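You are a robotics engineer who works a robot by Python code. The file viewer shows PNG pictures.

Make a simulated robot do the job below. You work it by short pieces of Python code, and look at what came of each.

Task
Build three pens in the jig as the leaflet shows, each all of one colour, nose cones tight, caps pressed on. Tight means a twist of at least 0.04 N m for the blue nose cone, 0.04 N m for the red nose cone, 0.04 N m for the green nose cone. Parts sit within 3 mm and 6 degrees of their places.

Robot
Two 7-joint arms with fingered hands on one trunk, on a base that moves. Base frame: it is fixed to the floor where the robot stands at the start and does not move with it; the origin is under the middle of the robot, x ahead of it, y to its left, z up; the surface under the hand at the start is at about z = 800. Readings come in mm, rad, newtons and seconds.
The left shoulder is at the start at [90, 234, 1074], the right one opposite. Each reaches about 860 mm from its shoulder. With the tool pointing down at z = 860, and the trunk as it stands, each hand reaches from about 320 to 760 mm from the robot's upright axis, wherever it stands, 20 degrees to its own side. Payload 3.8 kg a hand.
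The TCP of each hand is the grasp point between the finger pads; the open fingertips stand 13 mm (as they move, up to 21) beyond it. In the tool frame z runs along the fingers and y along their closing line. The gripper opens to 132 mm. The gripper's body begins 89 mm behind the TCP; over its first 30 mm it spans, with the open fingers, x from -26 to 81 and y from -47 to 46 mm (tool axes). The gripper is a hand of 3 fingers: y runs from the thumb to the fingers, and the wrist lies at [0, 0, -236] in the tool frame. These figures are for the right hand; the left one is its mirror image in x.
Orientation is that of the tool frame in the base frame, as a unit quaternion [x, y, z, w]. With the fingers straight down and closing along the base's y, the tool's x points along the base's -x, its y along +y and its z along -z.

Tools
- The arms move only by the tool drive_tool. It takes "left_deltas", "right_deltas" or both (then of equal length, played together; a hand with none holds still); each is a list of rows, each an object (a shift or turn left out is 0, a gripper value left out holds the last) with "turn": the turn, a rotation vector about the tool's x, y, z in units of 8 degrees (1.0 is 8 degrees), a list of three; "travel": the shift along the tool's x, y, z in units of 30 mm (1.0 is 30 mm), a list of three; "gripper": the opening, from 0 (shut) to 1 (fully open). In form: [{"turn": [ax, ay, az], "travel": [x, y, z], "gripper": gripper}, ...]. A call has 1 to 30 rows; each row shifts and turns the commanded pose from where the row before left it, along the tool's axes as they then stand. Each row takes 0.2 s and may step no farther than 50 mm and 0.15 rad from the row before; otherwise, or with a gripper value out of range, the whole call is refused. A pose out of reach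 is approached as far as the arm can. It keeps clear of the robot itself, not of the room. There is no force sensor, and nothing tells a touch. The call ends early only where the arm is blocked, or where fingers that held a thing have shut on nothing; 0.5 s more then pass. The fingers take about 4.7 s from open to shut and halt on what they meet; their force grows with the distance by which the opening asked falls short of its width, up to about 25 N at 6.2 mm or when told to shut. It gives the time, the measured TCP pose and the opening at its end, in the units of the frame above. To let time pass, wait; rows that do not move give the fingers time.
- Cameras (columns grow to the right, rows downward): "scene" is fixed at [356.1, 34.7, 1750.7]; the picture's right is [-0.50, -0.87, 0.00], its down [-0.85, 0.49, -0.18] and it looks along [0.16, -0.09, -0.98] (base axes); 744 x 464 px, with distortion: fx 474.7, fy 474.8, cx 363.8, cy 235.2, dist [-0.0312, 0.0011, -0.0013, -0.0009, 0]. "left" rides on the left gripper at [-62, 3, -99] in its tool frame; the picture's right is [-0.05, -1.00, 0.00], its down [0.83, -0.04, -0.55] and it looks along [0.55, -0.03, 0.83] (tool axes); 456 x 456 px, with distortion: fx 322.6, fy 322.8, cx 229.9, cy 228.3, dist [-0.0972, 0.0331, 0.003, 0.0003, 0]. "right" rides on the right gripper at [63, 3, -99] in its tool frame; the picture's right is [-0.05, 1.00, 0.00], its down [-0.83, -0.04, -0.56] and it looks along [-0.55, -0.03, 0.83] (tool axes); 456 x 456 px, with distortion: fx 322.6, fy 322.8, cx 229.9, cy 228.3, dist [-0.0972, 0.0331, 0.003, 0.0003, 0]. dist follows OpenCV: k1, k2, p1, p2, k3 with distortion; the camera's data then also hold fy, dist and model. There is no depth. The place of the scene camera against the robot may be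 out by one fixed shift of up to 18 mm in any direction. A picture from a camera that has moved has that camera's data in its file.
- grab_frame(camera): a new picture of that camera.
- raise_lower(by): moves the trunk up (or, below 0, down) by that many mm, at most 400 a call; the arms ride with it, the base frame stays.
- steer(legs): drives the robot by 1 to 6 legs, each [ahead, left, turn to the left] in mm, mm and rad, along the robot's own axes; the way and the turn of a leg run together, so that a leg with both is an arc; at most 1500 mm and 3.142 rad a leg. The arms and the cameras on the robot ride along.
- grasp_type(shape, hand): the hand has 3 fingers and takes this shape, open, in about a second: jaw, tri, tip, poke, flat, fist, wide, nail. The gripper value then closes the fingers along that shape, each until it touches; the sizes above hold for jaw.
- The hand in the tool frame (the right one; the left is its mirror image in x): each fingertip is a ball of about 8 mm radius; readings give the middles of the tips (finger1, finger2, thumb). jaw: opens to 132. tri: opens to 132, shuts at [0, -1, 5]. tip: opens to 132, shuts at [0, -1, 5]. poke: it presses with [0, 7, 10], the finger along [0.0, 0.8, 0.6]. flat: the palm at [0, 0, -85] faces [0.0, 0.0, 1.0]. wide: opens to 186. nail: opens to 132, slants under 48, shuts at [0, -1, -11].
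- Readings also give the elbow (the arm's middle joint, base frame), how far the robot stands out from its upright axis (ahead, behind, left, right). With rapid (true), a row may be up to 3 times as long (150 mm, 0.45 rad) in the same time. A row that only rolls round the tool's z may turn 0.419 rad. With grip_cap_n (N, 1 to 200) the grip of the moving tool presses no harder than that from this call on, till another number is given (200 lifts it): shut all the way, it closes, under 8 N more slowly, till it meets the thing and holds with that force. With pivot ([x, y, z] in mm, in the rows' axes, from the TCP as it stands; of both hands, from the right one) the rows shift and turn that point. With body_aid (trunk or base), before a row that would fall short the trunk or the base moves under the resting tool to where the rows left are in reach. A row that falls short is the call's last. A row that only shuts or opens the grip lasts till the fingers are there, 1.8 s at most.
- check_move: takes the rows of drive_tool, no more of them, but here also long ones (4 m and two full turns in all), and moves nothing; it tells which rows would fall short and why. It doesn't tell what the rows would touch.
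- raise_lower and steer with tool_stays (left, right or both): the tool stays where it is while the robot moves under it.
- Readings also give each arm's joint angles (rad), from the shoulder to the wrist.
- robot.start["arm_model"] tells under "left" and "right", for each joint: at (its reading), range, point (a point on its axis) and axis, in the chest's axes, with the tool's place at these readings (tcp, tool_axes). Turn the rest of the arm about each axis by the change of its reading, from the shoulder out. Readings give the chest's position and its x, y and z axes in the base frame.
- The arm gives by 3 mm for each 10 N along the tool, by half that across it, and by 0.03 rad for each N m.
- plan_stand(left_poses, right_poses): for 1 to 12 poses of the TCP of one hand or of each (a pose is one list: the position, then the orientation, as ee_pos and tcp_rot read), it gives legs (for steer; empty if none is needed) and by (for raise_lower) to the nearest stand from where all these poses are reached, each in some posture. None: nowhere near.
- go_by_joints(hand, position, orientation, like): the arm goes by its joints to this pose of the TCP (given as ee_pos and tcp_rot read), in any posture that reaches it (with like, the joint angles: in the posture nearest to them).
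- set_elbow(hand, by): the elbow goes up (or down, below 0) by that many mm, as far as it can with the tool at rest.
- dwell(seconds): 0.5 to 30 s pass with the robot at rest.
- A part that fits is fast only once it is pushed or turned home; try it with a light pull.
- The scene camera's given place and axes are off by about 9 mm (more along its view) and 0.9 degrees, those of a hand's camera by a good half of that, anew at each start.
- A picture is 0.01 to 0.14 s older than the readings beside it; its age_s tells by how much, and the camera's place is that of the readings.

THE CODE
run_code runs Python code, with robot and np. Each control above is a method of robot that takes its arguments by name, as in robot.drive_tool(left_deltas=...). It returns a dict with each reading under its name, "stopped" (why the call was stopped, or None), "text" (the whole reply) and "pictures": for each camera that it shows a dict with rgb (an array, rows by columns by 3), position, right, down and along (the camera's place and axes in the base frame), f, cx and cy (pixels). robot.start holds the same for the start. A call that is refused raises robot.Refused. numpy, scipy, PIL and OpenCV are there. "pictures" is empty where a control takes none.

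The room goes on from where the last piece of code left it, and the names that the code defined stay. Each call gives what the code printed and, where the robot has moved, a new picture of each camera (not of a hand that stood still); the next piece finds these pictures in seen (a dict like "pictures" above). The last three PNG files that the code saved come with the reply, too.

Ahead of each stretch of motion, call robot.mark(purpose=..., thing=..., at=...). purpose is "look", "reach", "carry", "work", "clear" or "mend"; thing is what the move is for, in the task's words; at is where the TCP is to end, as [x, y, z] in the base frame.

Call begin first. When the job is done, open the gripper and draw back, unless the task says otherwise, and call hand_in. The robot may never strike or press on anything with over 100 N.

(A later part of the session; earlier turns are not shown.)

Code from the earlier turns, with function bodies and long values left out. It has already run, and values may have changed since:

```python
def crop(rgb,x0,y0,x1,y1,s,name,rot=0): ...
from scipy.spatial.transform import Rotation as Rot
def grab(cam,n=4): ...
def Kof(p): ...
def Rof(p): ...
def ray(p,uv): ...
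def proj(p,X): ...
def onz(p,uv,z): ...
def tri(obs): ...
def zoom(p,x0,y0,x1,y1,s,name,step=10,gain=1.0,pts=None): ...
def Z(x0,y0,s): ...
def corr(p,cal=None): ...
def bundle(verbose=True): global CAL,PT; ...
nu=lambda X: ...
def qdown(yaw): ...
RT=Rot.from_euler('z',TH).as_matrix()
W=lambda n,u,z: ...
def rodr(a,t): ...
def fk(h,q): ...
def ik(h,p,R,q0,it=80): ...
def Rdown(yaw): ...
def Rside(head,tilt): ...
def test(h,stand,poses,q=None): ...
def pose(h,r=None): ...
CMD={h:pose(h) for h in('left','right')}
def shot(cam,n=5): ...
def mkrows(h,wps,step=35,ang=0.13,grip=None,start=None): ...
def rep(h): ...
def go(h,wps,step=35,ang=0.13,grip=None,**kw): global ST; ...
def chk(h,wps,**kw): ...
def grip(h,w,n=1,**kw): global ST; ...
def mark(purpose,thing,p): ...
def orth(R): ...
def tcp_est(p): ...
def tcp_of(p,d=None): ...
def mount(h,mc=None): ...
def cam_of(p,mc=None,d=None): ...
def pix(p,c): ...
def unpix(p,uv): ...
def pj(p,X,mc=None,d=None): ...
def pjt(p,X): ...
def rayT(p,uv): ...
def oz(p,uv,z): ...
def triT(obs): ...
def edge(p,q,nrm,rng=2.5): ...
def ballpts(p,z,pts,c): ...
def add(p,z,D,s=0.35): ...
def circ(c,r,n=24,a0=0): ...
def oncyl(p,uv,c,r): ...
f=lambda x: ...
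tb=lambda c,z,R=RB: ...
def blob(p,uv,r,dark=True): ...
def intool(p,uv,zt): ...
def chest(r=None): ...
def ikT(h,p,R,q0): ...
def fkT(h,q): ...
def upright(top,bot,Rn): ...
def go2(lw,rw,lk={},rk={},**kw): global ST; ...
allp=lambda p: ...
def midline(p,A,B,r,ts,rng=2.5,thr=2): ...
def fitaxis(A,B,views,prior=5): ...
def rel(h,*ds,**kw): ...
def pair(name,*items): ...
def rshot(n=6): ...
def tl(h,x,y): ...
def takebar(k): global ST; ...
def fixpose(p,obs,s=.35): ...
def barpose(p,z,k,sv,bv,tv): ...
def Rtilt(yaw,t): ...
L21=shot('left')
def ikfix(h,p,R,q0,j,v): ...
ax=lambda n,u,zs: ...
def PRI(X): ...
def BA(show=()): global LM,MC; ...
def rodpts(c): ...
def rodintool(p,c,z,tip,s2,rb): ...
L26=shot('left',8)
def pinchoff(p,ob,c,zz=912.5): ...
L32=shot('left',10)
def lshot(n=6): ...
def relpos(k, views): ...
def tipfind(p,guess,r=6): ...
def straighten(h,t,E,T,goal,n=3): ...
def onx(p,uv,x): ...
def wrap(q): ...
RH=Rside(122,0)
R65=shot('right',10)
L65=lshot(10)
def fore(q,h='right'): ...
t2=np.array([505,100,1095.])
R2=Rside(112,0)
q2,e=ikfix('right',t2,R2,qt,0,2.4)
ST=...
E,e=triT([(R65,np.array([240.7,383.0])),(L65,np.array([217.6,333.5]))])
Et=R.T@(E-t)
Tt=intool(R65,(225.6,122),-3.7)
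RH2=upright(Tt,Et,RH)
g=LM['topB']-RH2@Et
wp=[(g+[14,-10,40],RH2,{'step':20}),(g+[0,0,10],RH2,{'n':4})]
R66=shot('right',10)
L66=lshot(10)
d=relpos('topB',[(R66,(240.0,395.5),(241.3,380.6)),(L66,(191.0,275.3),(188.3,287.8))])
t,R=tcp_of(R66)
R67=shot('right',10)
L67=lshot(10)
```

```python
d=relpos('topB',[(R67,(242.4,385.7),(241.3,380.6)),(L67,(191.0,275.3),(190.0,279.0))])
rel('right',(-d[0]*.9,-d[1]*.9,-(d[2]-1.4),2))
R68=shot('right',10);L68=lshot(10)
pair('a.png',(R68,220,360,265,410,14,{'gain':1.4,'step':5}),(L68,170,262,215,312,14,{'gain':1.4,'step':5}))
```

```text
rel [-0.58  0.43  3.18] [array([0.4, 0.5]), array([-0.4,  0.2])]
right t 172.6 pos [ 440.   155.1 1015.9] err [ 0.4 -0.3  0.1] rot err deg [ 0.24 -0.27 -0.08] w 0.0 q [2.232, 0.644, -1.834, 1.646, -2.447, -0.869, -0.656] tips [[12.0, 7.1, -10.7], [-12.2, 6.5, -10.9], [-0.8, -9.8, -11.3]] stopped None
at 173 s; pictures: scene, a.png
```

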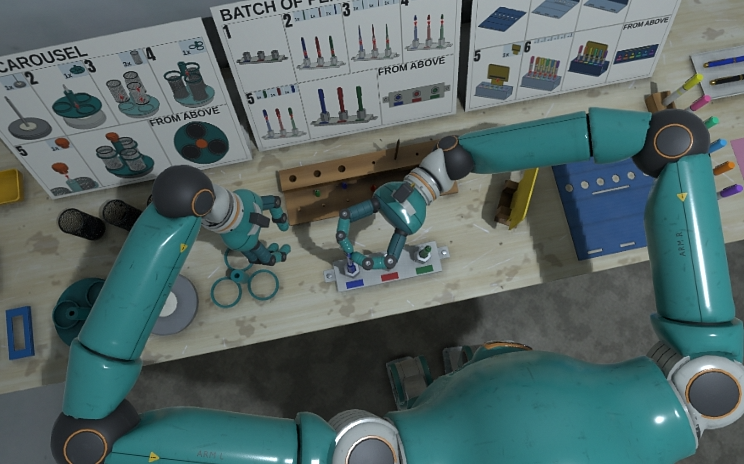

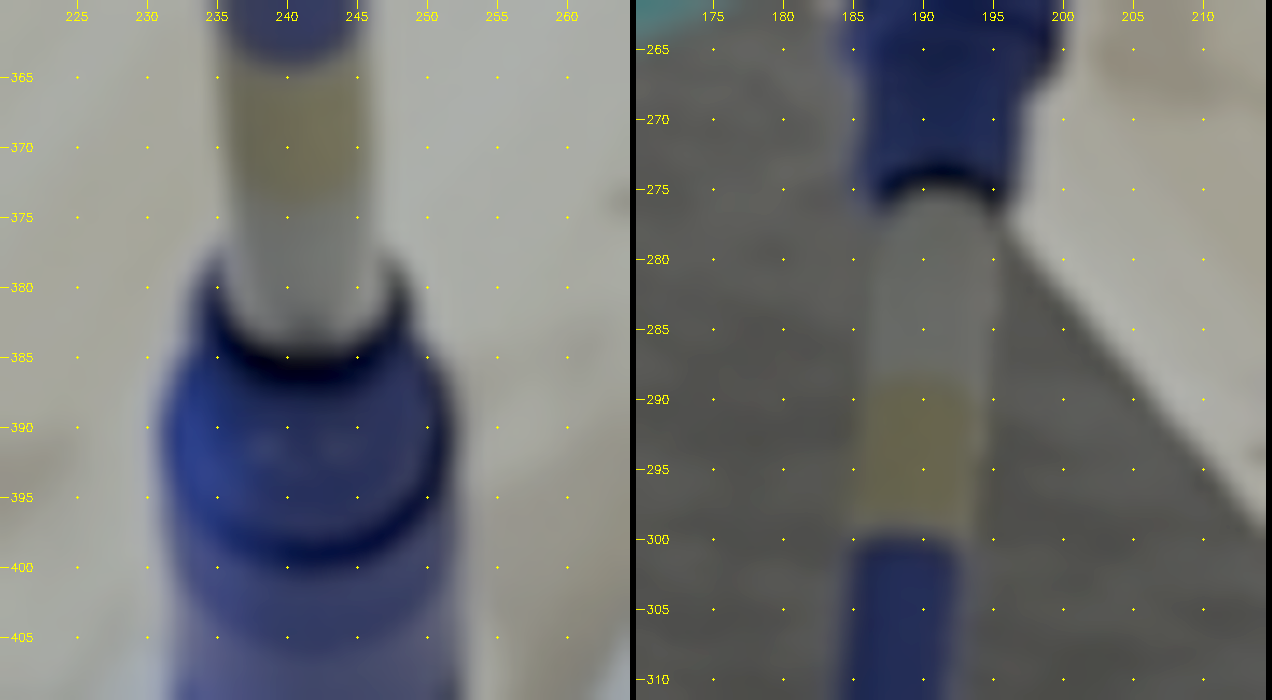

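```python
rel('right',(0,0,-6,3),(0,0,-20,4))
print(fore(ST['right_joint angles']))
R69=shot('right',3)
assert fore(ST['right_joint angles'])>85
rel('right',(0,0,-27,4));print(fore(ST['right_joint angles']))
R70=shot('right',4);L70=lshot(6)
pair('a.png',(R69,200,110,280,420,3,{'gain':1.4,'step':20}),(R70,200,110,280,420,3,{'gain':1.4,'step':20}),(L70,140,250,290,436,5,{'gain':1.4}))
```

```text
right t 174.3 pos [439.2 155.  989.9] err [-0.4 -0.5  0.1] rot err deg [ 0.29 -0.11 -0.08] w 0.0 q [2.183, 0.623, -1.845, 1.627, -2.463, -0.874, -0.691] tips [[12.0, 7.1, -10.7], [-12.2, 6.5, -10.9], [-0.8, -9.8, -11.3]] stopped None
98.72519921735541
right t 175.5 pos [439.3 155.4 963.8] err [-0.3 -0.   1. ] rot err deg [ 0.34 -0.22  0.03] w 0.0 q [2.133, 0.597, -1.855, 1.599, -2.482, -0.88, -0.728] tips [[12.0, 7.1, -10.7], [-12.2, 6.5, -10.9], [-0.8, -9.8, -11.3]] stopped None
79.61046353977093
at 176 s; pictures: scene, right, a.png
```

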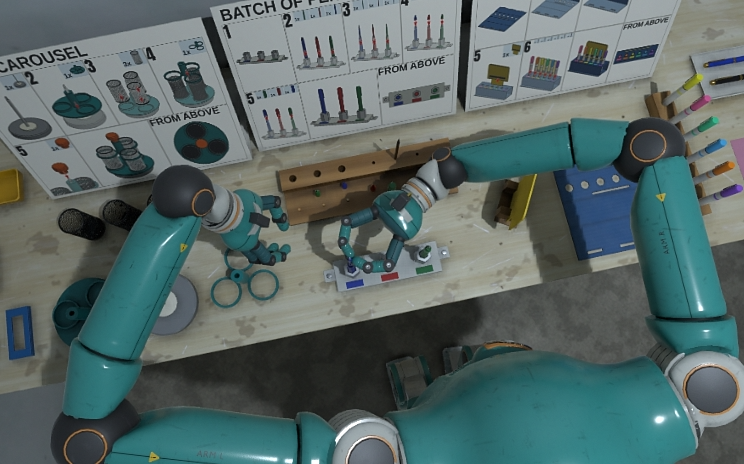

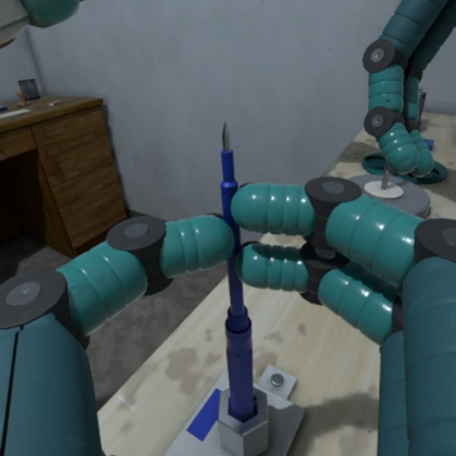

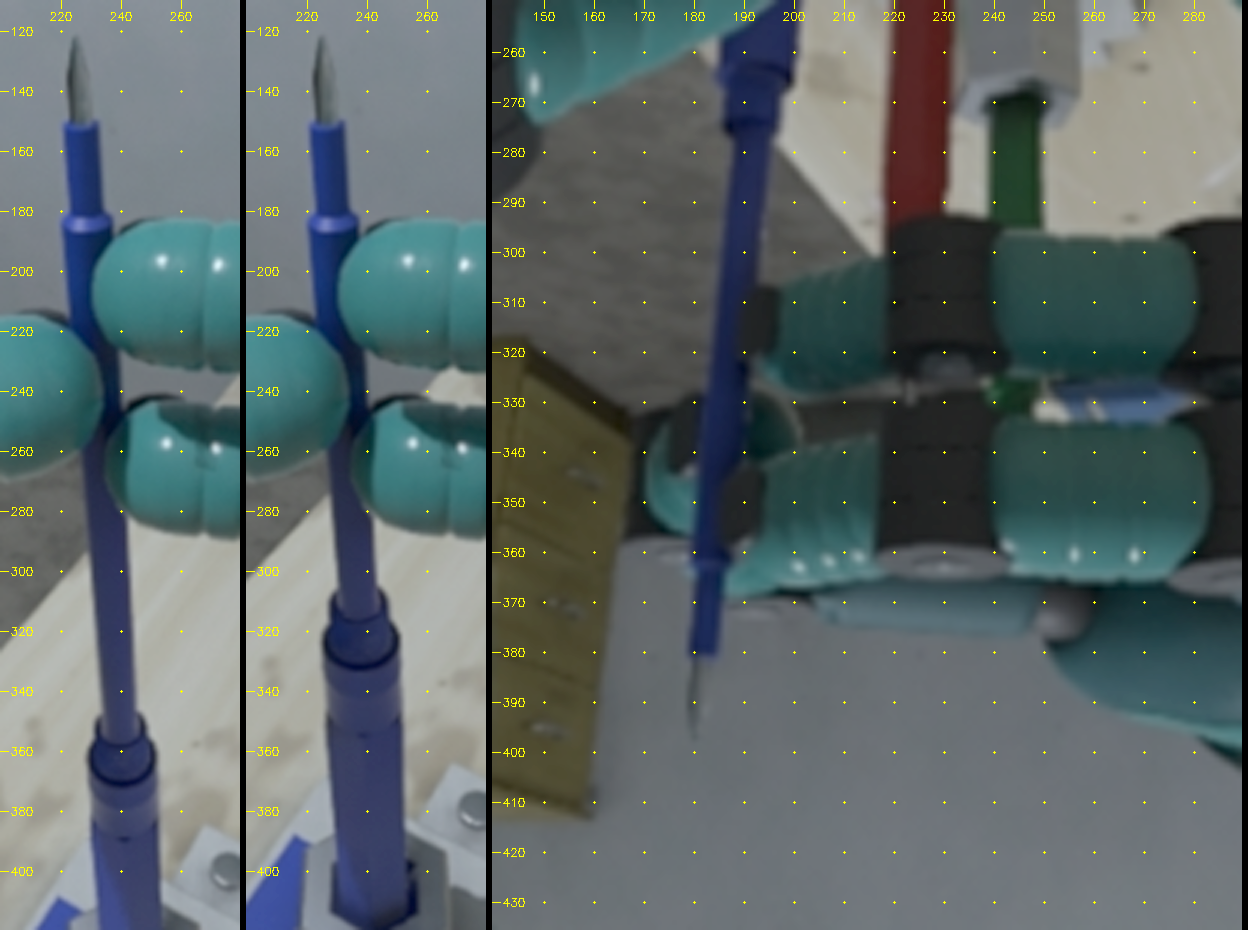

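```python
mark('clear','blue refill',(430,-125,1000))
rel('right',(0,0,0,4),(0,0,30,3),(12,-20,30,2),grip=16)
R71=shot('right',6);L71=lshot(6)
pair('a.png',(R71,180,280,290,456,4,{'gain':1.4,'step':20}),(L71,170,240,270,370,6,{'gain':1.4}))
q=np.array(ST['right_joint angles'])
PK=np.array([432,-128,1002.]);RK=Rside(93,14)
for s in np.linspace(0,1,6):
    P_=CMD['right'][0]+(PK+[0,0,20]-CMD['right'][0])*s;R=CMD['right'][1]@Rot.from_rotvec(Rot.from_matrix(CMD['right'][1].T@RK).as_rotvec()*s).as_matrix()
    for j1 in(1.7,2.2):
        qq,e=ikfix('right',P_,R,q,0,j1);print(round(s,1),qq.round(2),round(e,3),fkT('right',qq)[2][3].round(),fore(qq).round())
    q=qq
chk('right',[(PK+[0,0,20],RK),(PK,RK)])
```

```text
right t 178.6 pos [ 453.1  135.9 1021.8] err [ 1.5  0.5 -1. ] rot err deg [ 0.27 -0.19 -0.13] w 14.5 q [2.238, 0.696, -1.845, 1.641, -2.48, -0.916, -0.62] tips [[11.7, 15.9, -9.5], [-11.1, 16.1, -9.6], [0.0, -17.8, -11.3]] stopped None
0.0 [ 1.7   0.63 -1.08  1.64 -3.48 -0.82  0.15] 0.0 [ 475. -345.  992.] 52.0
0.0 [ 2.2   0.7  -1.79  1.64 -2.54 -0.89 -0.57] 0.0 [ 482. -324. 1135.] 116.0
0.2 [ 1.7   0.87 -1.13  1.87 -3.42 -0.68  0.15] 0.0 [ 459. -413. 1018.] 74.0
0.2 [ 2.2   0.92 -1.79  1.87 -2.57 -0.76 -0.58] 0.0 [ 463. -390. 1148.] 100.0
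0.4 [ 1.7   1.1  -1.16  2.05 -3.36 -0.6   0.13] 0.0 [ 428. -473. 1048.] 90.0
0.4 [ 2.2   1.13 -1.8   2.05 -2.62 -0.66 -0.54] 0.0 [ 431. -450. 1158.] 90.0
0.6 [ 1.7   1.33 -1.19  2.2  -3.28 -0.56  0.09] 0.0 [ 383. -523. 1080.] 117.0
0.6 [ 2.2   1.35 -1.81  2.2  -2.73 -0.6  -0.46] 0.0 [ 385. -504. 1163.] 117.0
0.8 [ 1.7   1.57 -1.22  2.31 -3.2  -0.57  0.02] 0.0 [ 325. -561. 1112.] 165.0
0.8 [ 2.2   1.58 -1.81  2.31 -2.89 -0.58 -0.31] 0.0 [ 327. -548. 1164.] 165.0
1.0 [ 1.7   1.8  -1.26  2.37 -3.14 -0.62 -0.04] 0.0 [ 260. -584. 1142.] 218.0
1.0 [ 2.2   1.8  -1.81  2.38 -3.06 -0.62 -0.15] 0.0 [ 260. -579. 1160.] 218.0
9 every row is in reach
right fingertips at the last pose, as now bent (base frame): [[381.0, -271.0, 1016.0], [380.0, -277.0, 993.0], [348.0, -266.0, 1005.0]]
at 179 s; pictures: scene, right, a.png
```

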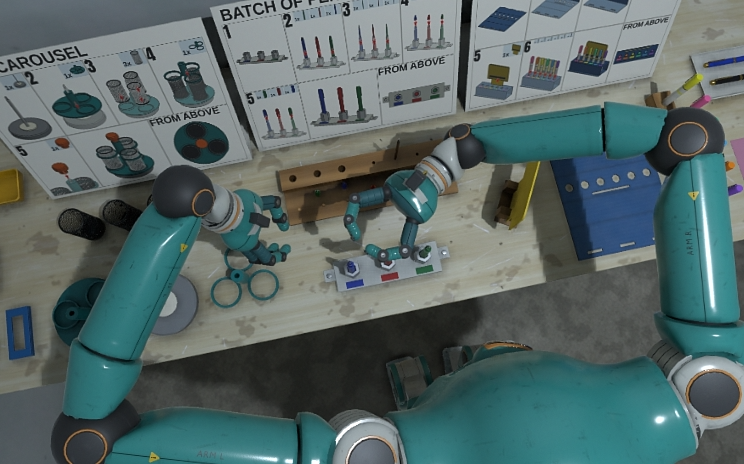

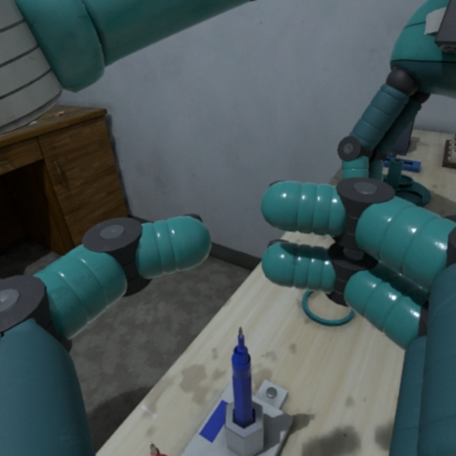

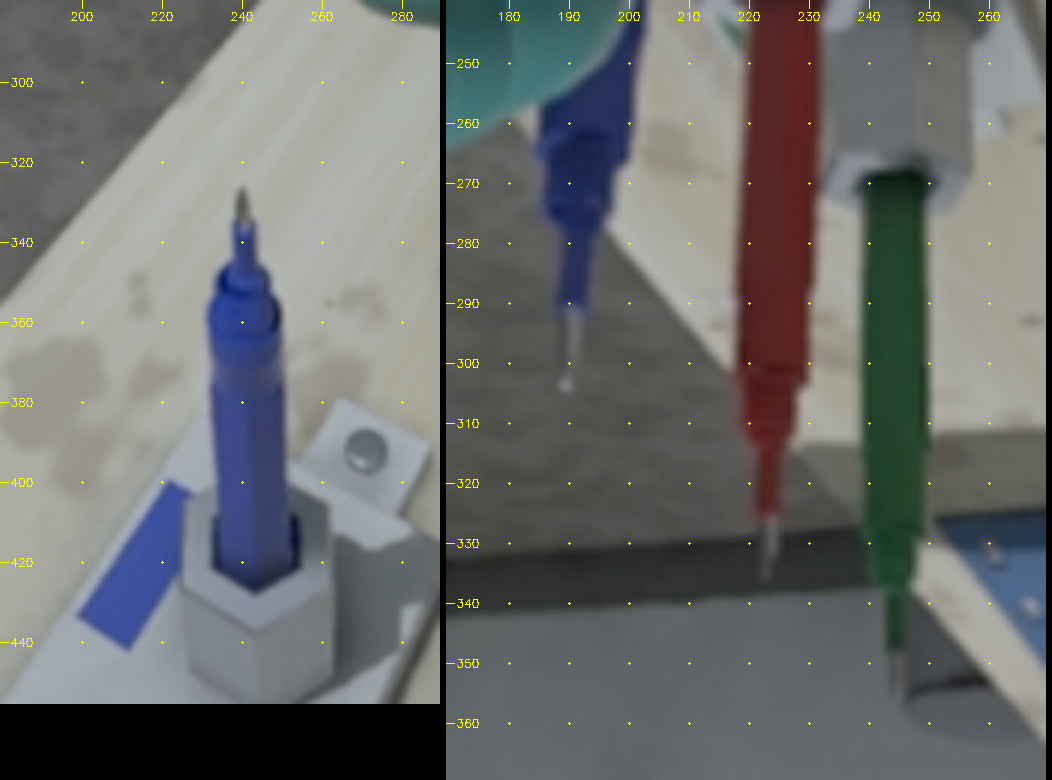

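```python
q0=np.array(ST['right_joint angles'])
for PK,hd,tl_ in[((478,-128,1008),100,0),((480,-128,1008),108,0),((405,-125,1005),88,0)]:
    PK=np.array(PK,float);RK=Rside(hd,tl_);q=q0.copy();print(PK,hd)
    for s in np.linspace(0,1,5)[1:]:
        P_=CMD['right'][0]+(PK-CMD['right'][0])*s;R=CMD['right'][1]@Rot.from_rotvec(Rot.from_matrix(CMD['right'][1].T@RK).as_rotvec()*s).as_matrix()
        for j1 in(1.9,2.2):
            qq,e=ikfix('right',P_,R,q,0,j1);print('  ',round(s,2),qq.round(2),round(e,3),fkT('right',qq)[2][3].round(),fore(qq).round())
        q=qq
```

```text
[ 478. -128. 1008.] 100
   0.25 [ 1.9   0.94 -1.45  1.84 -2.94 -0.74 -0.3 ] 0.0 [ 461. -417. 1074.] 75.0
   0.25 [ 2.2   0.92 -1.85  1.83 -2.51 -0.86 -0.65] 0.0 [ 463. -391. 1147.] 86.0
   0.5 [ 1.9   1.17 -1.53  1.97 -2.84 -0.76 -0.41] 0.0 [ 425. -477. 1094.] 60.0
   0.5 [ 2.2   1.13 -1.92  1.97 -2.52 -0.86 -0.7 ] 0.0 [ 430. -452. 1155.] 60.0
   0.75 [ 1.9   1.38 -1.61  2.05 -2.79 -0.82 -0.49] 0.0 [ 378. -524. 1112.] 94.0
   0.75 [ 2.2   1.34 -1.99  2.05 -2.58 -0.9  -0.7 ] 0.0 [ 386. -504. 1158.] 94.0
   1.0 [ 1.9   1.57 -1.69  2.08 -2.79 -0.91 -0.53] 0.0 [ 327. -558. 1126.] 156.0
   1.0 [ 2.2   1.54 -2.06  2.07 -2.66 -0.96 -0.67] 0.0 [ 336. -544. 1157.] 156.0
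[ 480. -128. 1008.] 108
   0.25 [ 1.9   0.92 -1.44  1.8  -2.96 -0.79 -0.27] 0.0 [ 464. -411. 1072.] 76.0
   0.25 [ 2.2   0.9  -1.85  1.8  -2.54 -0.9  -0.62] 0.0 [ 465. -386. 1146.] 89.0
   0.5 [ 1.9   1.13 -1.52  1.9  -2.9  -0.85 -0.36] 0.0 [ 432. -467. 1090.] 61.0
   0.5 [ 2.2   1.1  -1.92  1.9  -2.58 -0.94 -0.64] 0.0 [ 437. -442. 1153.] 61.0
   0.75 [ 1.9   1.32 -1.59  1.95 -2.87 -0.94 -0.41] 0.0 [ 393. -511. 1107.] 82.0
   0.75 [ 2.2   1.28 -1.99  1.95 -2.64 -1.02 -0.63] 0.0 [ 401. -489. 1157.] 82.0
   1.0 [ 1.9   1.48 -1.66  1.95 -2.87 -1.07 -0.45] 0.0 [ 351. -543. 1120.] 141.0
   1.0 [ 2.2   1.44 -2.05  1.94 -2.72 -1.12 -0.61] 0.0 [ 361. -526. 1158.] 141.0
[ 405. -125. 1005.] 88
   0.25 [ 1.9   0.98 -1.46  1.96 -2.87 -0.62 -0.38] 0.0 [ 456. -428. 1078.] 71.0
   0.25 [ 2.2   0.96 -1.85  1.96 -2.43 -0.75 -0.76] 0.0 [ 458. -403. 1149.] 78.0
   0.5 [ 1.9   1.25 -1.56  2.21 -2.66 -0.54 -0.62] 0.0 [ 407. -497. 1101.] 71.0
   0.5 [ 2.2   1.22 -1.93  2.2  -2.34 -0.66 -0.92] 0.0 [ 414. -474. 1157.] 71.0
   0.75 [ 1.9   1.53 -1.68  2.39 -2.53 -0.54 -0.81] 0.0 [ 340. -551. 1123.] 136.0
   0.75 [ 2.2   1.49 -2.03  2.38 -2.36 -0.63 -1.  ] 0.0 [ 348. -536. 1158.] 136.0
   1.0 [ 1.9   1.82 -1.81  2.5  -2.56 -0.61 -0.87] 0.0 [ 254. -586. 1141.] 212.0
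   1.0 [ 2.2   1.8  -2.14  2.5  -2.53 -0.63 -0.93] 0.0 [ 258. -582. 1151.] 212.0
at 179 s; pictures: none, as the robot has not moved
```

```python
PK=np.array([480,-128,1010.]);RK=Rside(99,0)
go('right',[((466,10,1048),Rside(110,0))],step=25,grip=40);print(fore(ST['right_joint angles']),RT.T@ST['right_elbow'])
assert ST['right_elbow'][2]>1080
RC=Rdown(20);GC=np.array([0,3.3,0])
CMD['left']=(tcp_of(L32)[0],orth(tcp_of(L32)[1]+CMD['left'][1]))
g=np.array([*LM['conR'][:2],0])-RC@GC
mark('reach','red nose cone',g+[0,0,824])
go2([(g+[-8,15,915],RC,{'n':10}),(g+[0,0,860],RC,{'n':4})],[(PK+[0,10,30],RK,{'n':7}),(PK,RK,{'n':3})])
print(fore(ST['right_joint angles']),RT.T@ST['right_elbow'])
L72=shot('left',8);R72=shot('right',10)
zoom(L72,150,100,330,230,6,'a.png',gain=1.6,pts=allp(L72))
zoom(R72,150,110,290,370,5,'b.png',gain=1.4,pts=allp(R72))
zoom(L26,360,60,430,215,8,'c.png',gain=1.6,pts=pj(L21,np.vstack([circ([*LM[k][:2],zz],5.75,12) for k in('conB','conG','conR') for zz in(808.5,820)])))
```

```text
right t 180.3 pos [ 465.3    9.4 1047.7] err [-0.7 -0.6 -0.3] rot err deg [0.03 0.25 0.03] w 37.7 q [2.297, 1.155, -1.939, 1.993, -2.475, -0.841, -0.656] tips [[11.5, 27.8, -9.5], [-11.6, 27.9, -9.6], [0.3, -28.9, -10.5]] stopped None
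93.4268091144554 [ 421.6483159  -451.64676208 1177.2       ]
left t 183.6 pos [596.8  72.3 858.3] err [ 0.4 -1.2 -1.7] rot err deg [-0.04  0.11 -0.08] w 21.0 q [2.032, 1.016, -1.415, 1.738, -1.436, 1.478, -0.056] tips [[-11.5, 18.5, 5.4], [11.4, 17.8, 4.5], [0.0, -19.3, 4.1]] stopped None
right t 183.6 pos [ 478.8 -129.  1010.3] err [-1.2 -1.   0.3] rot err deg [0.08 0.14 0.13] w 37.7 q [2.234, 1.546, -2.098, 2.08, -2.637, -0.956, -0.682] tips [[11.5, 27.8, -9.5], [-11.6, 27.9, -9.6], [0.3, -28.9, -10.5]] stopped None
159.2810964595972 [ 331.94138519 -545.08030308 1163.4       ]
at 184 s; pictures: scene, right, left, a.png, b.png, c.png
```

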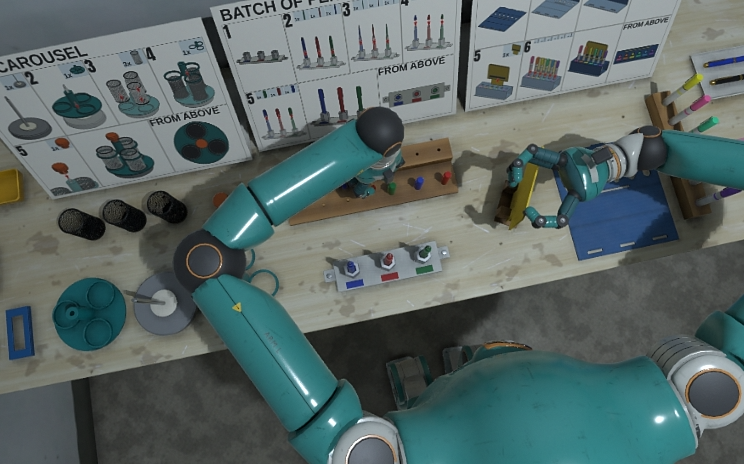

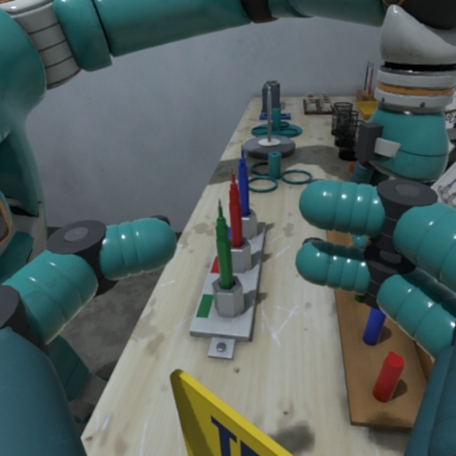

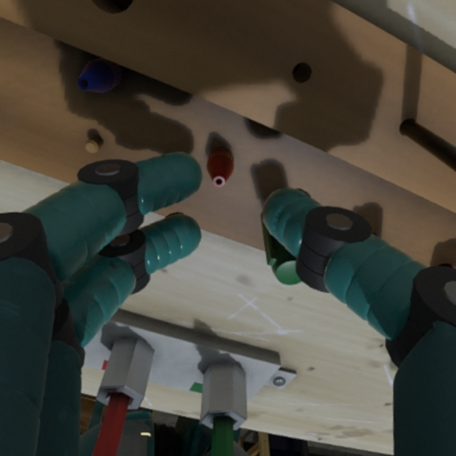

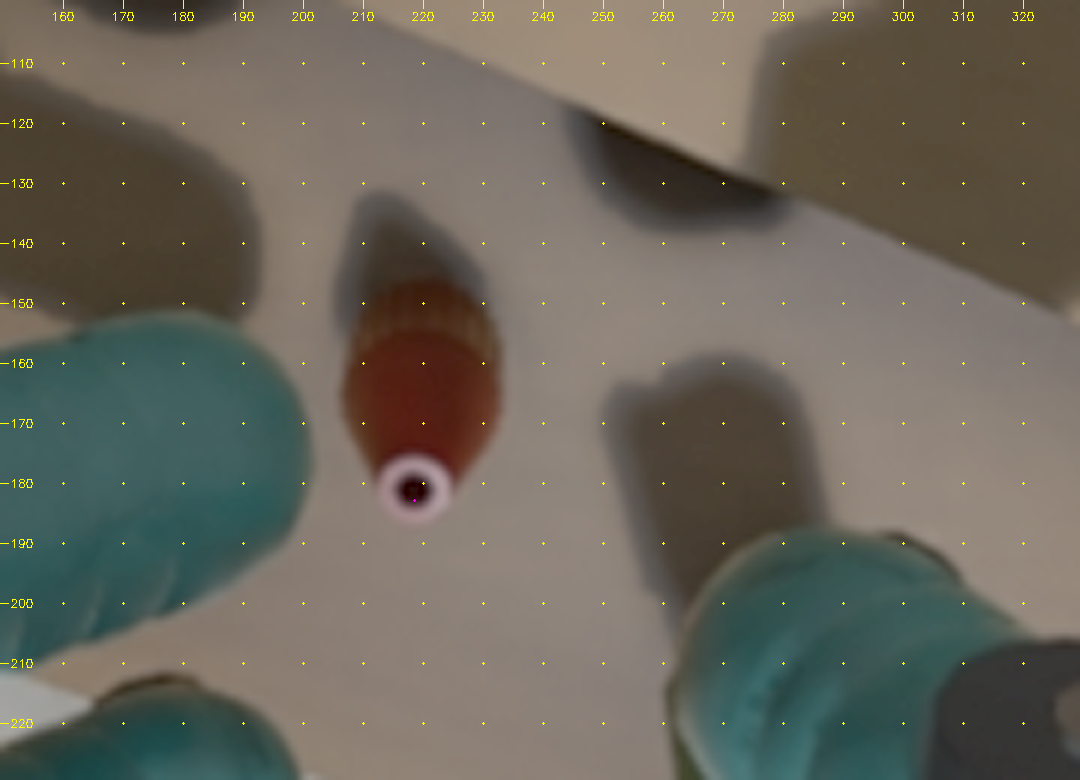

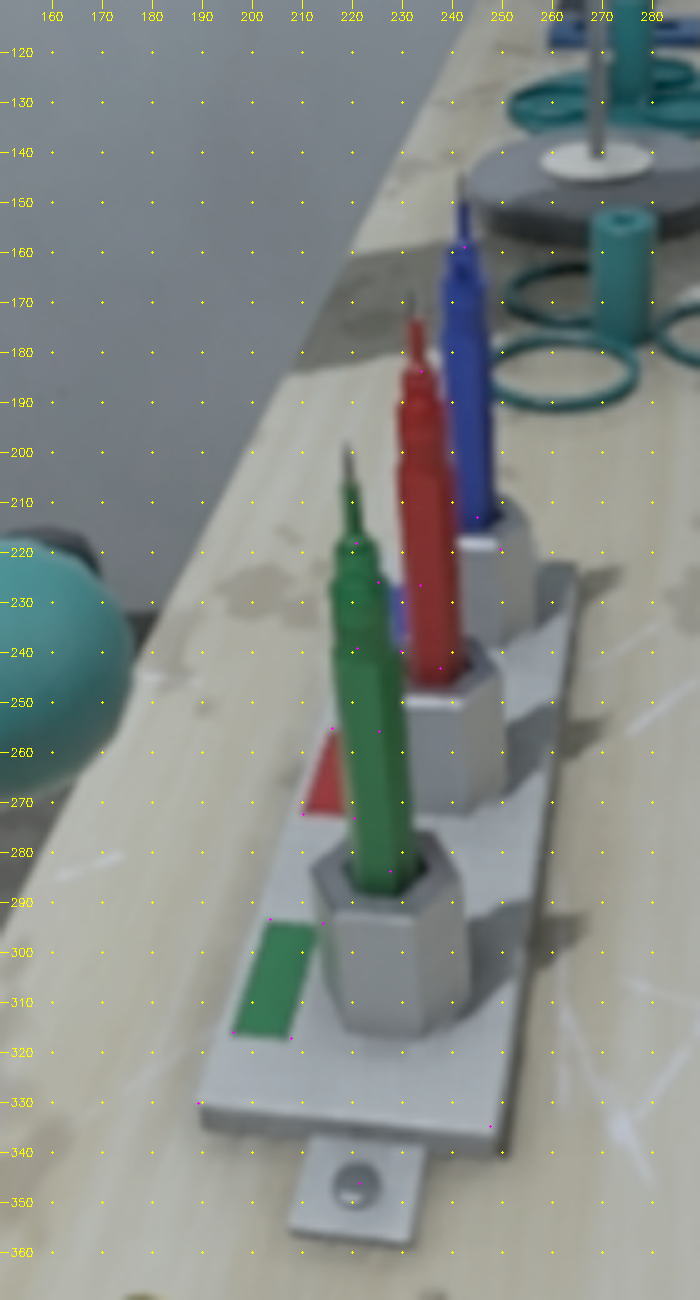

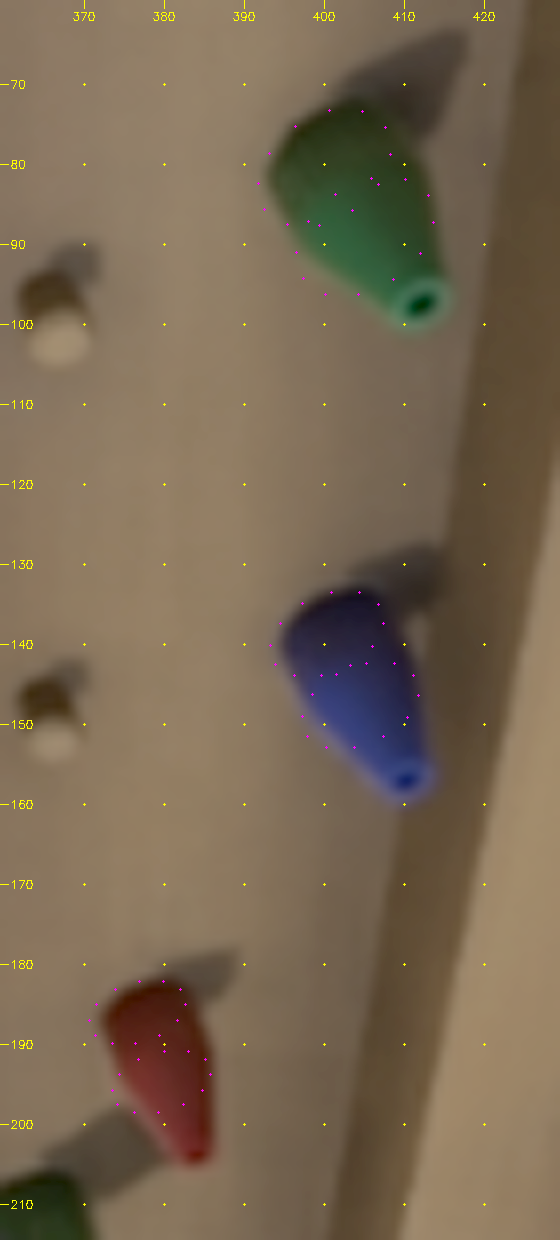

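```python
print(CMD)
rep('left');rep('right')
```

```text
{'left': (array([596.39828664,  73.43292001, 860.        ]), array([[-0.93969262, -0.34202014, -0.        ],
       [-0.34202014,  0.93969262, -0.        ],
       [-0.        ,  0.        , -1.        ]])), 'right': (array([ 480., -128., 1010.]), array([[-0.        ,  0.98768834, -0.15643447],
       [ 0.        ,  0.15643447,  0.98768834],
       [ 1.        , -0.        , -0.        ]]))}
left t 183.6 pos [596.8  72.3 858.3] err [ 0.4 -1.2 -1.7] rot err deg [-0.04  0.11 -0.08] w 21.0 q [2.032, 1.016, -1.415, 1.738, -1.436, 1.478, -0.056] tips [[-11.5, 18.5, 5.4], [11.4, 17.8, 4.5], [0.0, -19.3, 4.1]] stopped None
right t 183.6 pos [ 478.8 -129.  1010.3] err [-1.2 -1.   0.3] rot err deg [0.08 0.14 0.13] w 37.7 q [2.234, 1.546, -2.098, 2.08, -2.637, -0.956, -0.682] tips [[11.5, 27.8, -9.5], [-11.6, 27.9, -9.6], [0.3, -28.9, -10.5]] stopped None
at 184 s; pictures: none, as the robot has not moved
```

```python
L73=shot('left');S73=shot('scene');R73=shot('right')
zoom(L73,0,0,456,456,2,'a.png',step=50,gain=1.3)
zoom(S73,150,0,600,330,2,'b.png',step=50,gain=1.3)
zoom(R73,0,0,456,456,2,'c.png',step=50,gain=1.3)
print(GC, LM)
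```

```text
[0.  3.3 0. ] {'bC': array([679.33895744,  47.83076203, 805.50532444]), 'bS1': array([697.0804877 , -52.93913174, 803.59690287]), 'bS2': array([695.65519367, -42.87666738, 803.03700878]), 'barB': array([643.07626754, 180.63000336, 920.21493569]), 'barG': array([643.09840725, 230.59230331, 920.22568084]), 'barR': array([642.89395212, 130.70905143, 920.25780802]), 'boltL': array([439.95833942, 197.98175248, 805.34391187]), 'boltR': array([439.41286463, -36.06144982, 806.64688209]), 'capB': array([581.40070433, -13.9713445 , 856.48227678]), 'capG': array([581.97310354,  41.27715694, 855.87139169]), 'capR': array([581.62760618, -68.90053702, 855.46911948]), 'conB': array([612.40785084, 132.32626602, 832.63777512]), 'conG': array([607.38746055, 188.35174431, 832.51537085]), 'conR': array([595.26962017,  76.53390566, 832.4608757 ]), 'j1': array([404.11474137, -23.86544393, 810.04544843]), 'j2': array([463.76723147, -24.02152662, 812.07452126]), 'lb1': array([419.70942335, 167.87223629, 810.66310796]), 'lb2': array([419.67468654, 134.30688695, 810.78045892]), 'lb3': array([407.16149049, 134.25058089, 810.89460375]), 'lb4': array([407.30644826, 167.9872234 , 811.09721259]), 'lg1': array([419.53192155,  27.96969229, 811.00221175]), 'lg2': array([419.38891014,  -5.50876613, 810.77522283]), 'lg3': array([406.96633041,  -5.66925745, 811.23961765]), 'lg4': array([407.15199492,  27.89315111, 811.1377728 ]), 'lr1': array([419.7698259 ,  98.05123812, 810.83138578]), 'lr2': array([419.52415022,  64.38134422, 810.48689294]), 'lr3': array([407.01219944,  64.25155915, 810.96367252]), 'lr4': array([407.23319131,  98.00157519, 810.91687908]), 'peg1': array([581.96366018, 230.5941607 , 814.72724942]), 'peg2': array([581.89741579, 180.62540479, 814.7499739 ]), 'peg3': array([581.6344178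 , 130.63774896, 814.72356964]), 'rbB': array([642.47236517, -69.00894649, 830.05130909]), 'rbG': array([642.66898948, -24.08638609, 830.32582992]), 'rbK': array([642.69689027,  20.96949692, 830.46279003]), 'rbR': array([642.74053523,  65.78474314, 830.86282539]), 'refB': array([642.48459111, -68.99981487, 937.92577671]), 'refG': array([642.60121047, -24.01455092, 937.93461163]), 'refK': array([642.65487841,  20.94702559, 937.96556809]), 'refR': array([642.71103871,  65.89751436, 937.98263895]), 'rk1': array([555.7393671 , 255.35727857, 807.5527775 ]), 'rk2': array([554.4899786 , -93.63365231, 807.30575001]), 'rk3': array([621.71761521, -93.36460436, 830.38366787]), 'rk4': array([664.42718916, -93.94481396, 830.32886268]), 'rk5': array([623.26620982, 254.95008664, 829.93819656]), 's2B': array([642.5010561 , -68.98379961, 918.18933516]), 's2G': array([642.55184599, -23.99154336, 918.17781702]), 's2K': array([642.64435445,  20.94817752, 918.23387578]), 's2R': array([642.7076365 ,  65.88383936, 918.24092977]), 'sockB': array([440.06627361, 151.17201431, 844.83039783]), 'sockG': array([439.90587677,  11.19008802, 844.88148925]), 'sockR': array([439.92583963,  81.1734112 , 844.85555998]), 'topB': array([439.7064603 , 151.65275095, 922.88981837]), 'topG': array([438.96563347,  11.29348925, 923.06244498]), 'topR': array([439.75457677,  80.80560754, 922.88619115])}
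at 184 s; pictures: a.png, b.png, c.png
```

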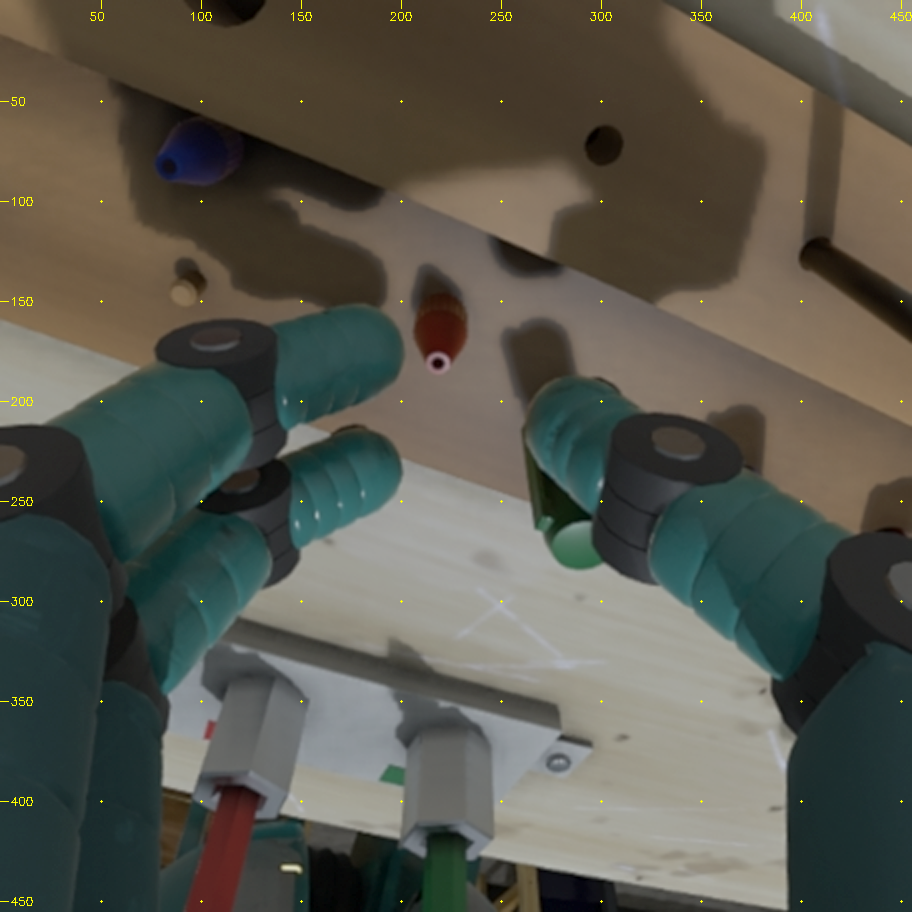

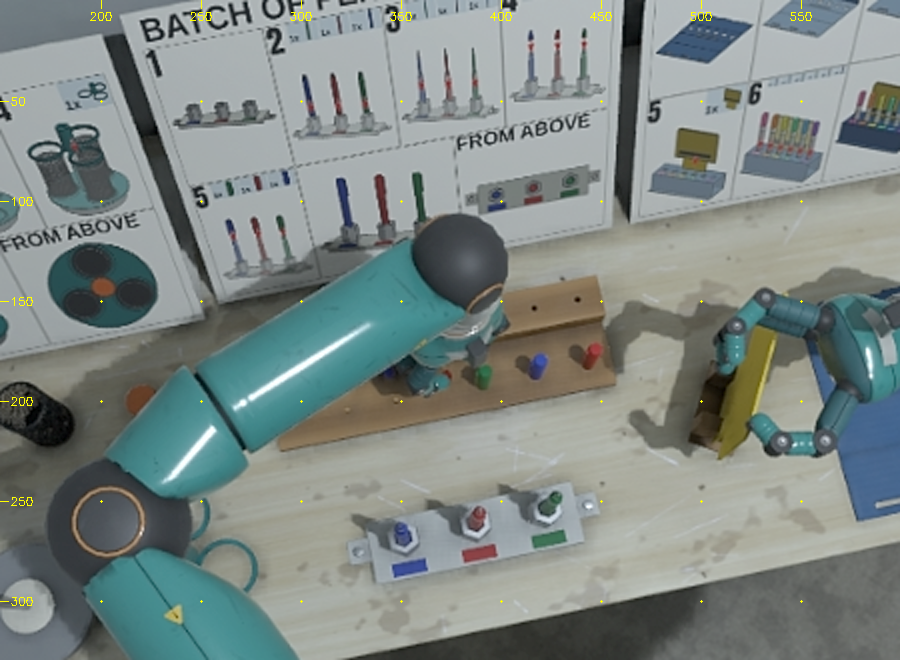

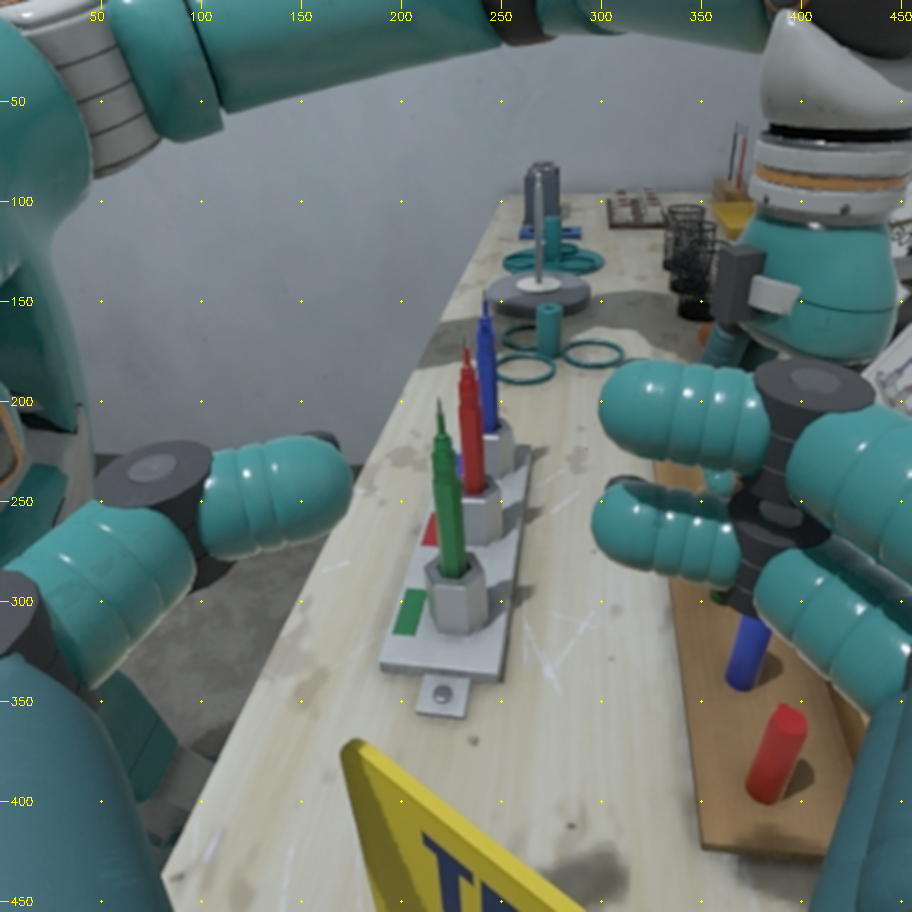

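```python
P=pj(L73,[LM[k] for k in ['conR','conB','peg3','rbR','rbK','capG','boltR']]);print(P.round(1))
print(tcp_of(L73)[0], tcp_of(L72)[0])
pair('a.png',(L73,195,125,245,195,10,{'gain':1.8,'pts':P}),(L73,65,45,135,160,7,{'gain':1.8,'pts':P}))
print(blob(L73,P[0],4), blob(L73,P[3],13), blob(L73,P[6],3.5))
```

```text
[[218.6 182.8]
 [ 84.1  84.7]
 [ 92.1 148.1]
 [301.2  74.6]
 [406.5 127.8]
 [290.7 273.2]
 [279.4 382.4]]
[596.91015282  71.99164282 857.77013656] [596.91015282  71.99164282 857.77013656]
[218.50804636 181.20050763] [301.39851208  72.17369055] [278.72407217 383.55948364]
at 184 s; pictures: a.png
```

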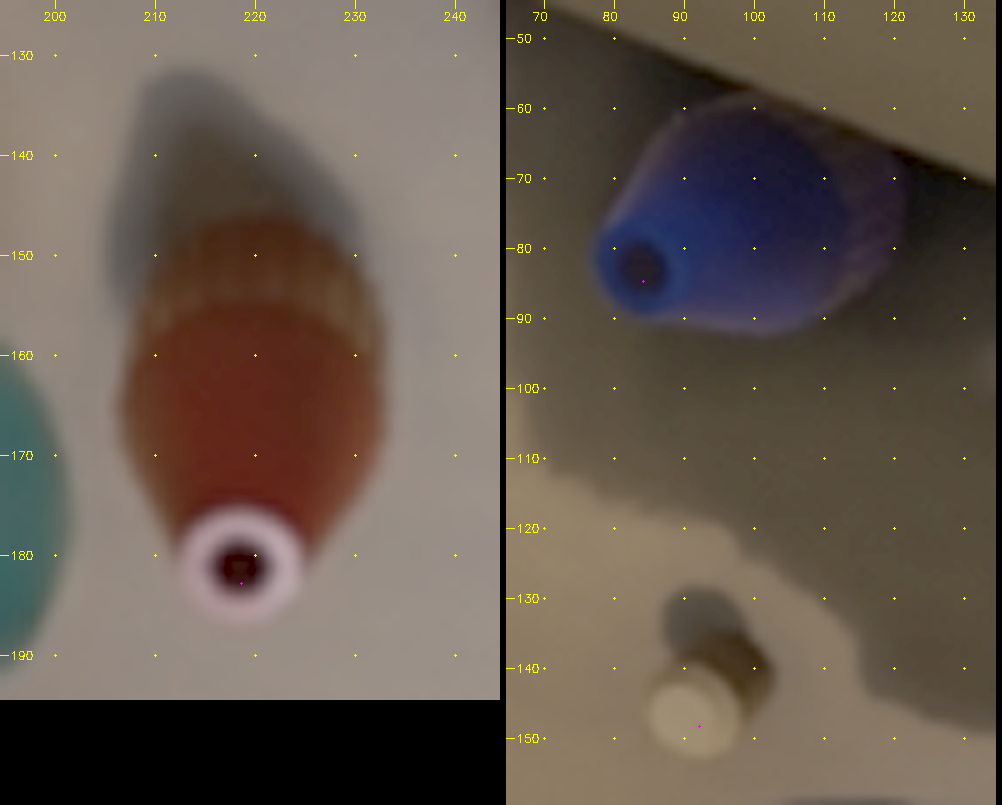

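```python
fixpose(L73,[('conR',(218.5,181.2)),('conB',(83.9,82.9)),('peg3',(91.4,147.2)),('rbR',(301.4,72.2))],.6)
t,R=tcp_of(L73);print(t, R.T@(LM['conR']-t))
c=LM['conR']
pts=np.vstack([pj(L73,circ([c[0],c[1],z],r,30)) for z,r in [(808.5,5.65),(818.5,5.65),(832.5,2.5)]])
zoom(L73,195,130,245,195,14,'a.png',gain=1.8,pts=pts)
```

```text
pose fix [-0.59 -0.24 -0.01] res px 0.38
[596.32123826  71.75622494 857.75778791] [-0.6934474   4.86380636 25.29285313]
at 184 s; pictures: a.png
```

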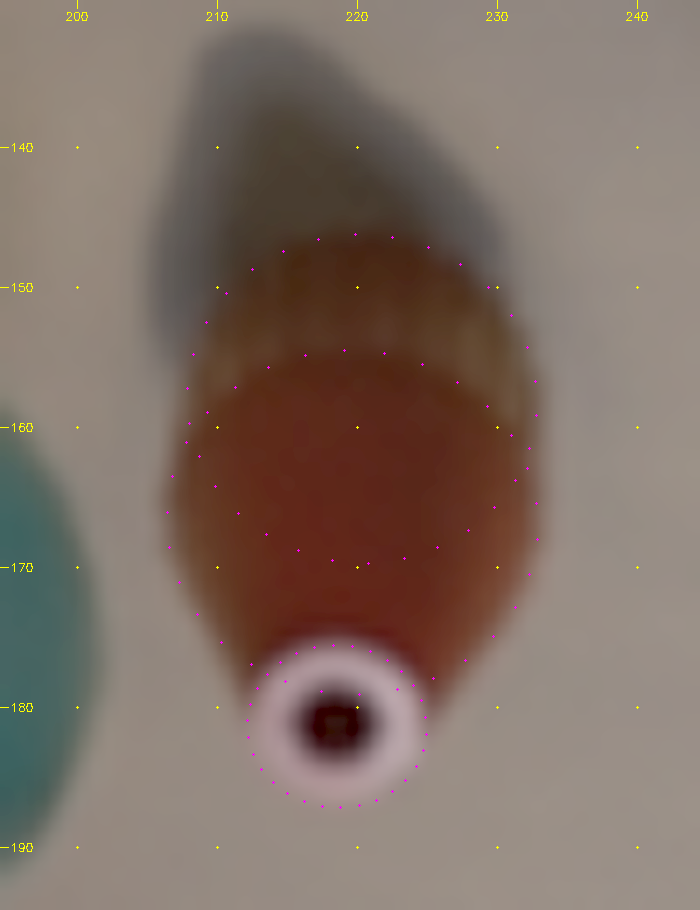

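```python
g=np.array([596.4,74.0,825.2])
mark('reach','red nose cone',g)
go('left',[(g+[0,0,6],None,{'n':2}),(g,None,{'n':2})])
L74=shot('left')
P=pj(L74,[LM[k] for k in ['conR','conB','peg3','rbR','rbK','capG','boltR']]);print(P.round(1))
zoom(L74,0,0,456,456,2,'a.png',step=50,gain=1.5,pts=P)
print(blob(L74,P[0],5))
```

```text
left t 184.7 pos [595.8  71.8 824.7] err [-0.6 -2.2 -0.5] rot err deg [-0.04  0.11 -0.08] w 21.0 q [1.976, 1.0, -1.438, 1.745, -1.492, 1.428, -0.045] tips [[-11.5, 18.5, 5.4], [11.4, 17.8, 4.5], [0.0, -19.3, 4.1]] stopped None
[[216.8 228.8]
 [ 32.2 104.2]
 [ 57.2 179.4]
 [330.5  89.9]
 [465.1 159.9]
 [310.6 348.8]
 [285.9 425.7]]
[216.8374573  227.66274615]
at 185 s; pictures: scene, left, a.png
```

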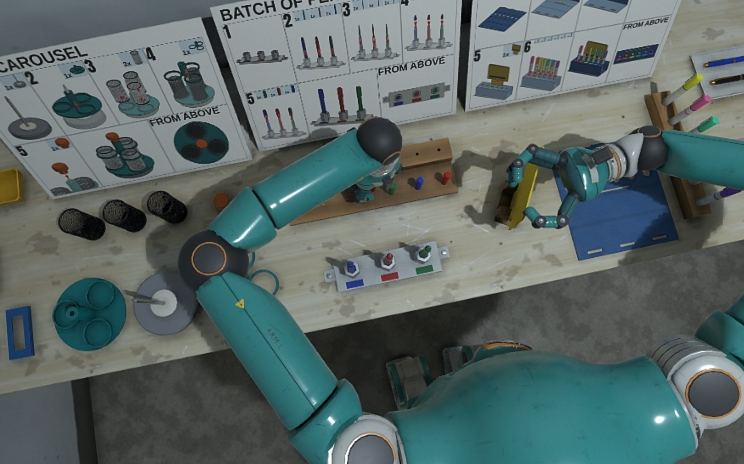

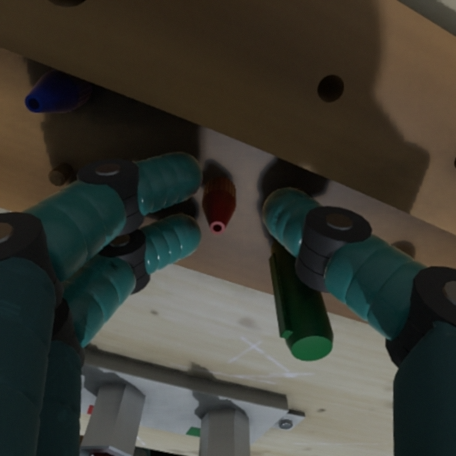

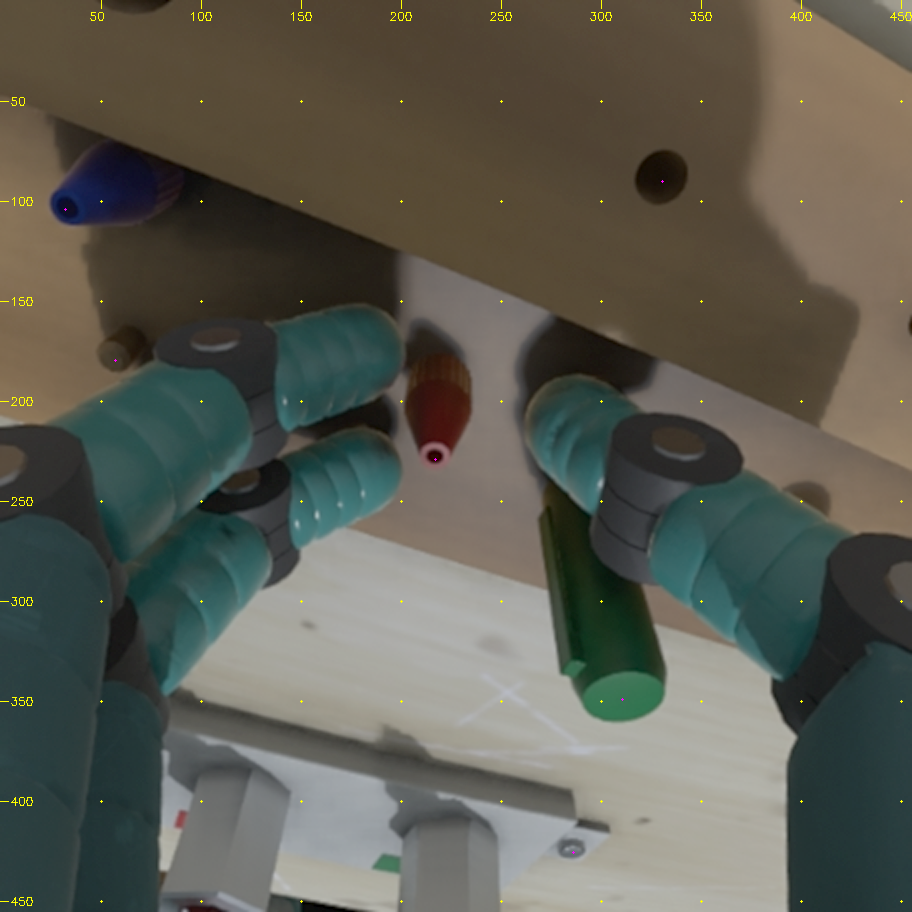

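```python
fixpose(L74,[('conR',blob(L74,P[0],5)),('conB',blob(L74,P[1],7)),('rbR',blob(L74,P[3],16))],.6)
t,R=tcp_of(L74);print(t, R.T@(LM['conR']-t))
```

```text
pose fix [-0.22 -0.03  0.45] res px 0.66
[595.0967471   71.99215827 824.16883088] [-1.69027053  4.21606297 -8.29356137]
at 185 s; pictures: none, as the robot has not moved
```

```python
rel('left',(1.2,1.2,-0.5,1))
grip('left',0,1,grip_cap_n=5)
L75=shot('left')
print(blob(L75,(220,230),6))
zoom(L75,150,130,310,290,6,'a.png',step=10,gain=1.8)
```

```text
left t 185.2 pos [597.4  72.8 822.3] err [-0.2 -2.4 -2.4] rot err deg [-0.04  0.11 -0.08] w 21.0 q [1.972, 1.002, -1.438, 1.74, -1.492, 1.424, -0.052] tips [[-11.5, 18.5, 5.4], [11.4, 17.8, 4.5], [0.0, -19.3, 4.1]] stopped None
left t 186.8 pos [597.3  73.  822.3] err [-0.3 -2.2 -2.4] rot err deg [-0.04  0.11 -0.08] w 1.6 q [1.972, 1.002, -1.438, 1.742, -1.494, 1.426, -0.052] tips [[-12.2, 10.4, 4.8], [12.2, 6.4, 4.1], [-0.5, -7.4, 3.2]] stopped None
[227.59633969 228.22612888]
at 187 s; pictures: scene, left, a.png
```

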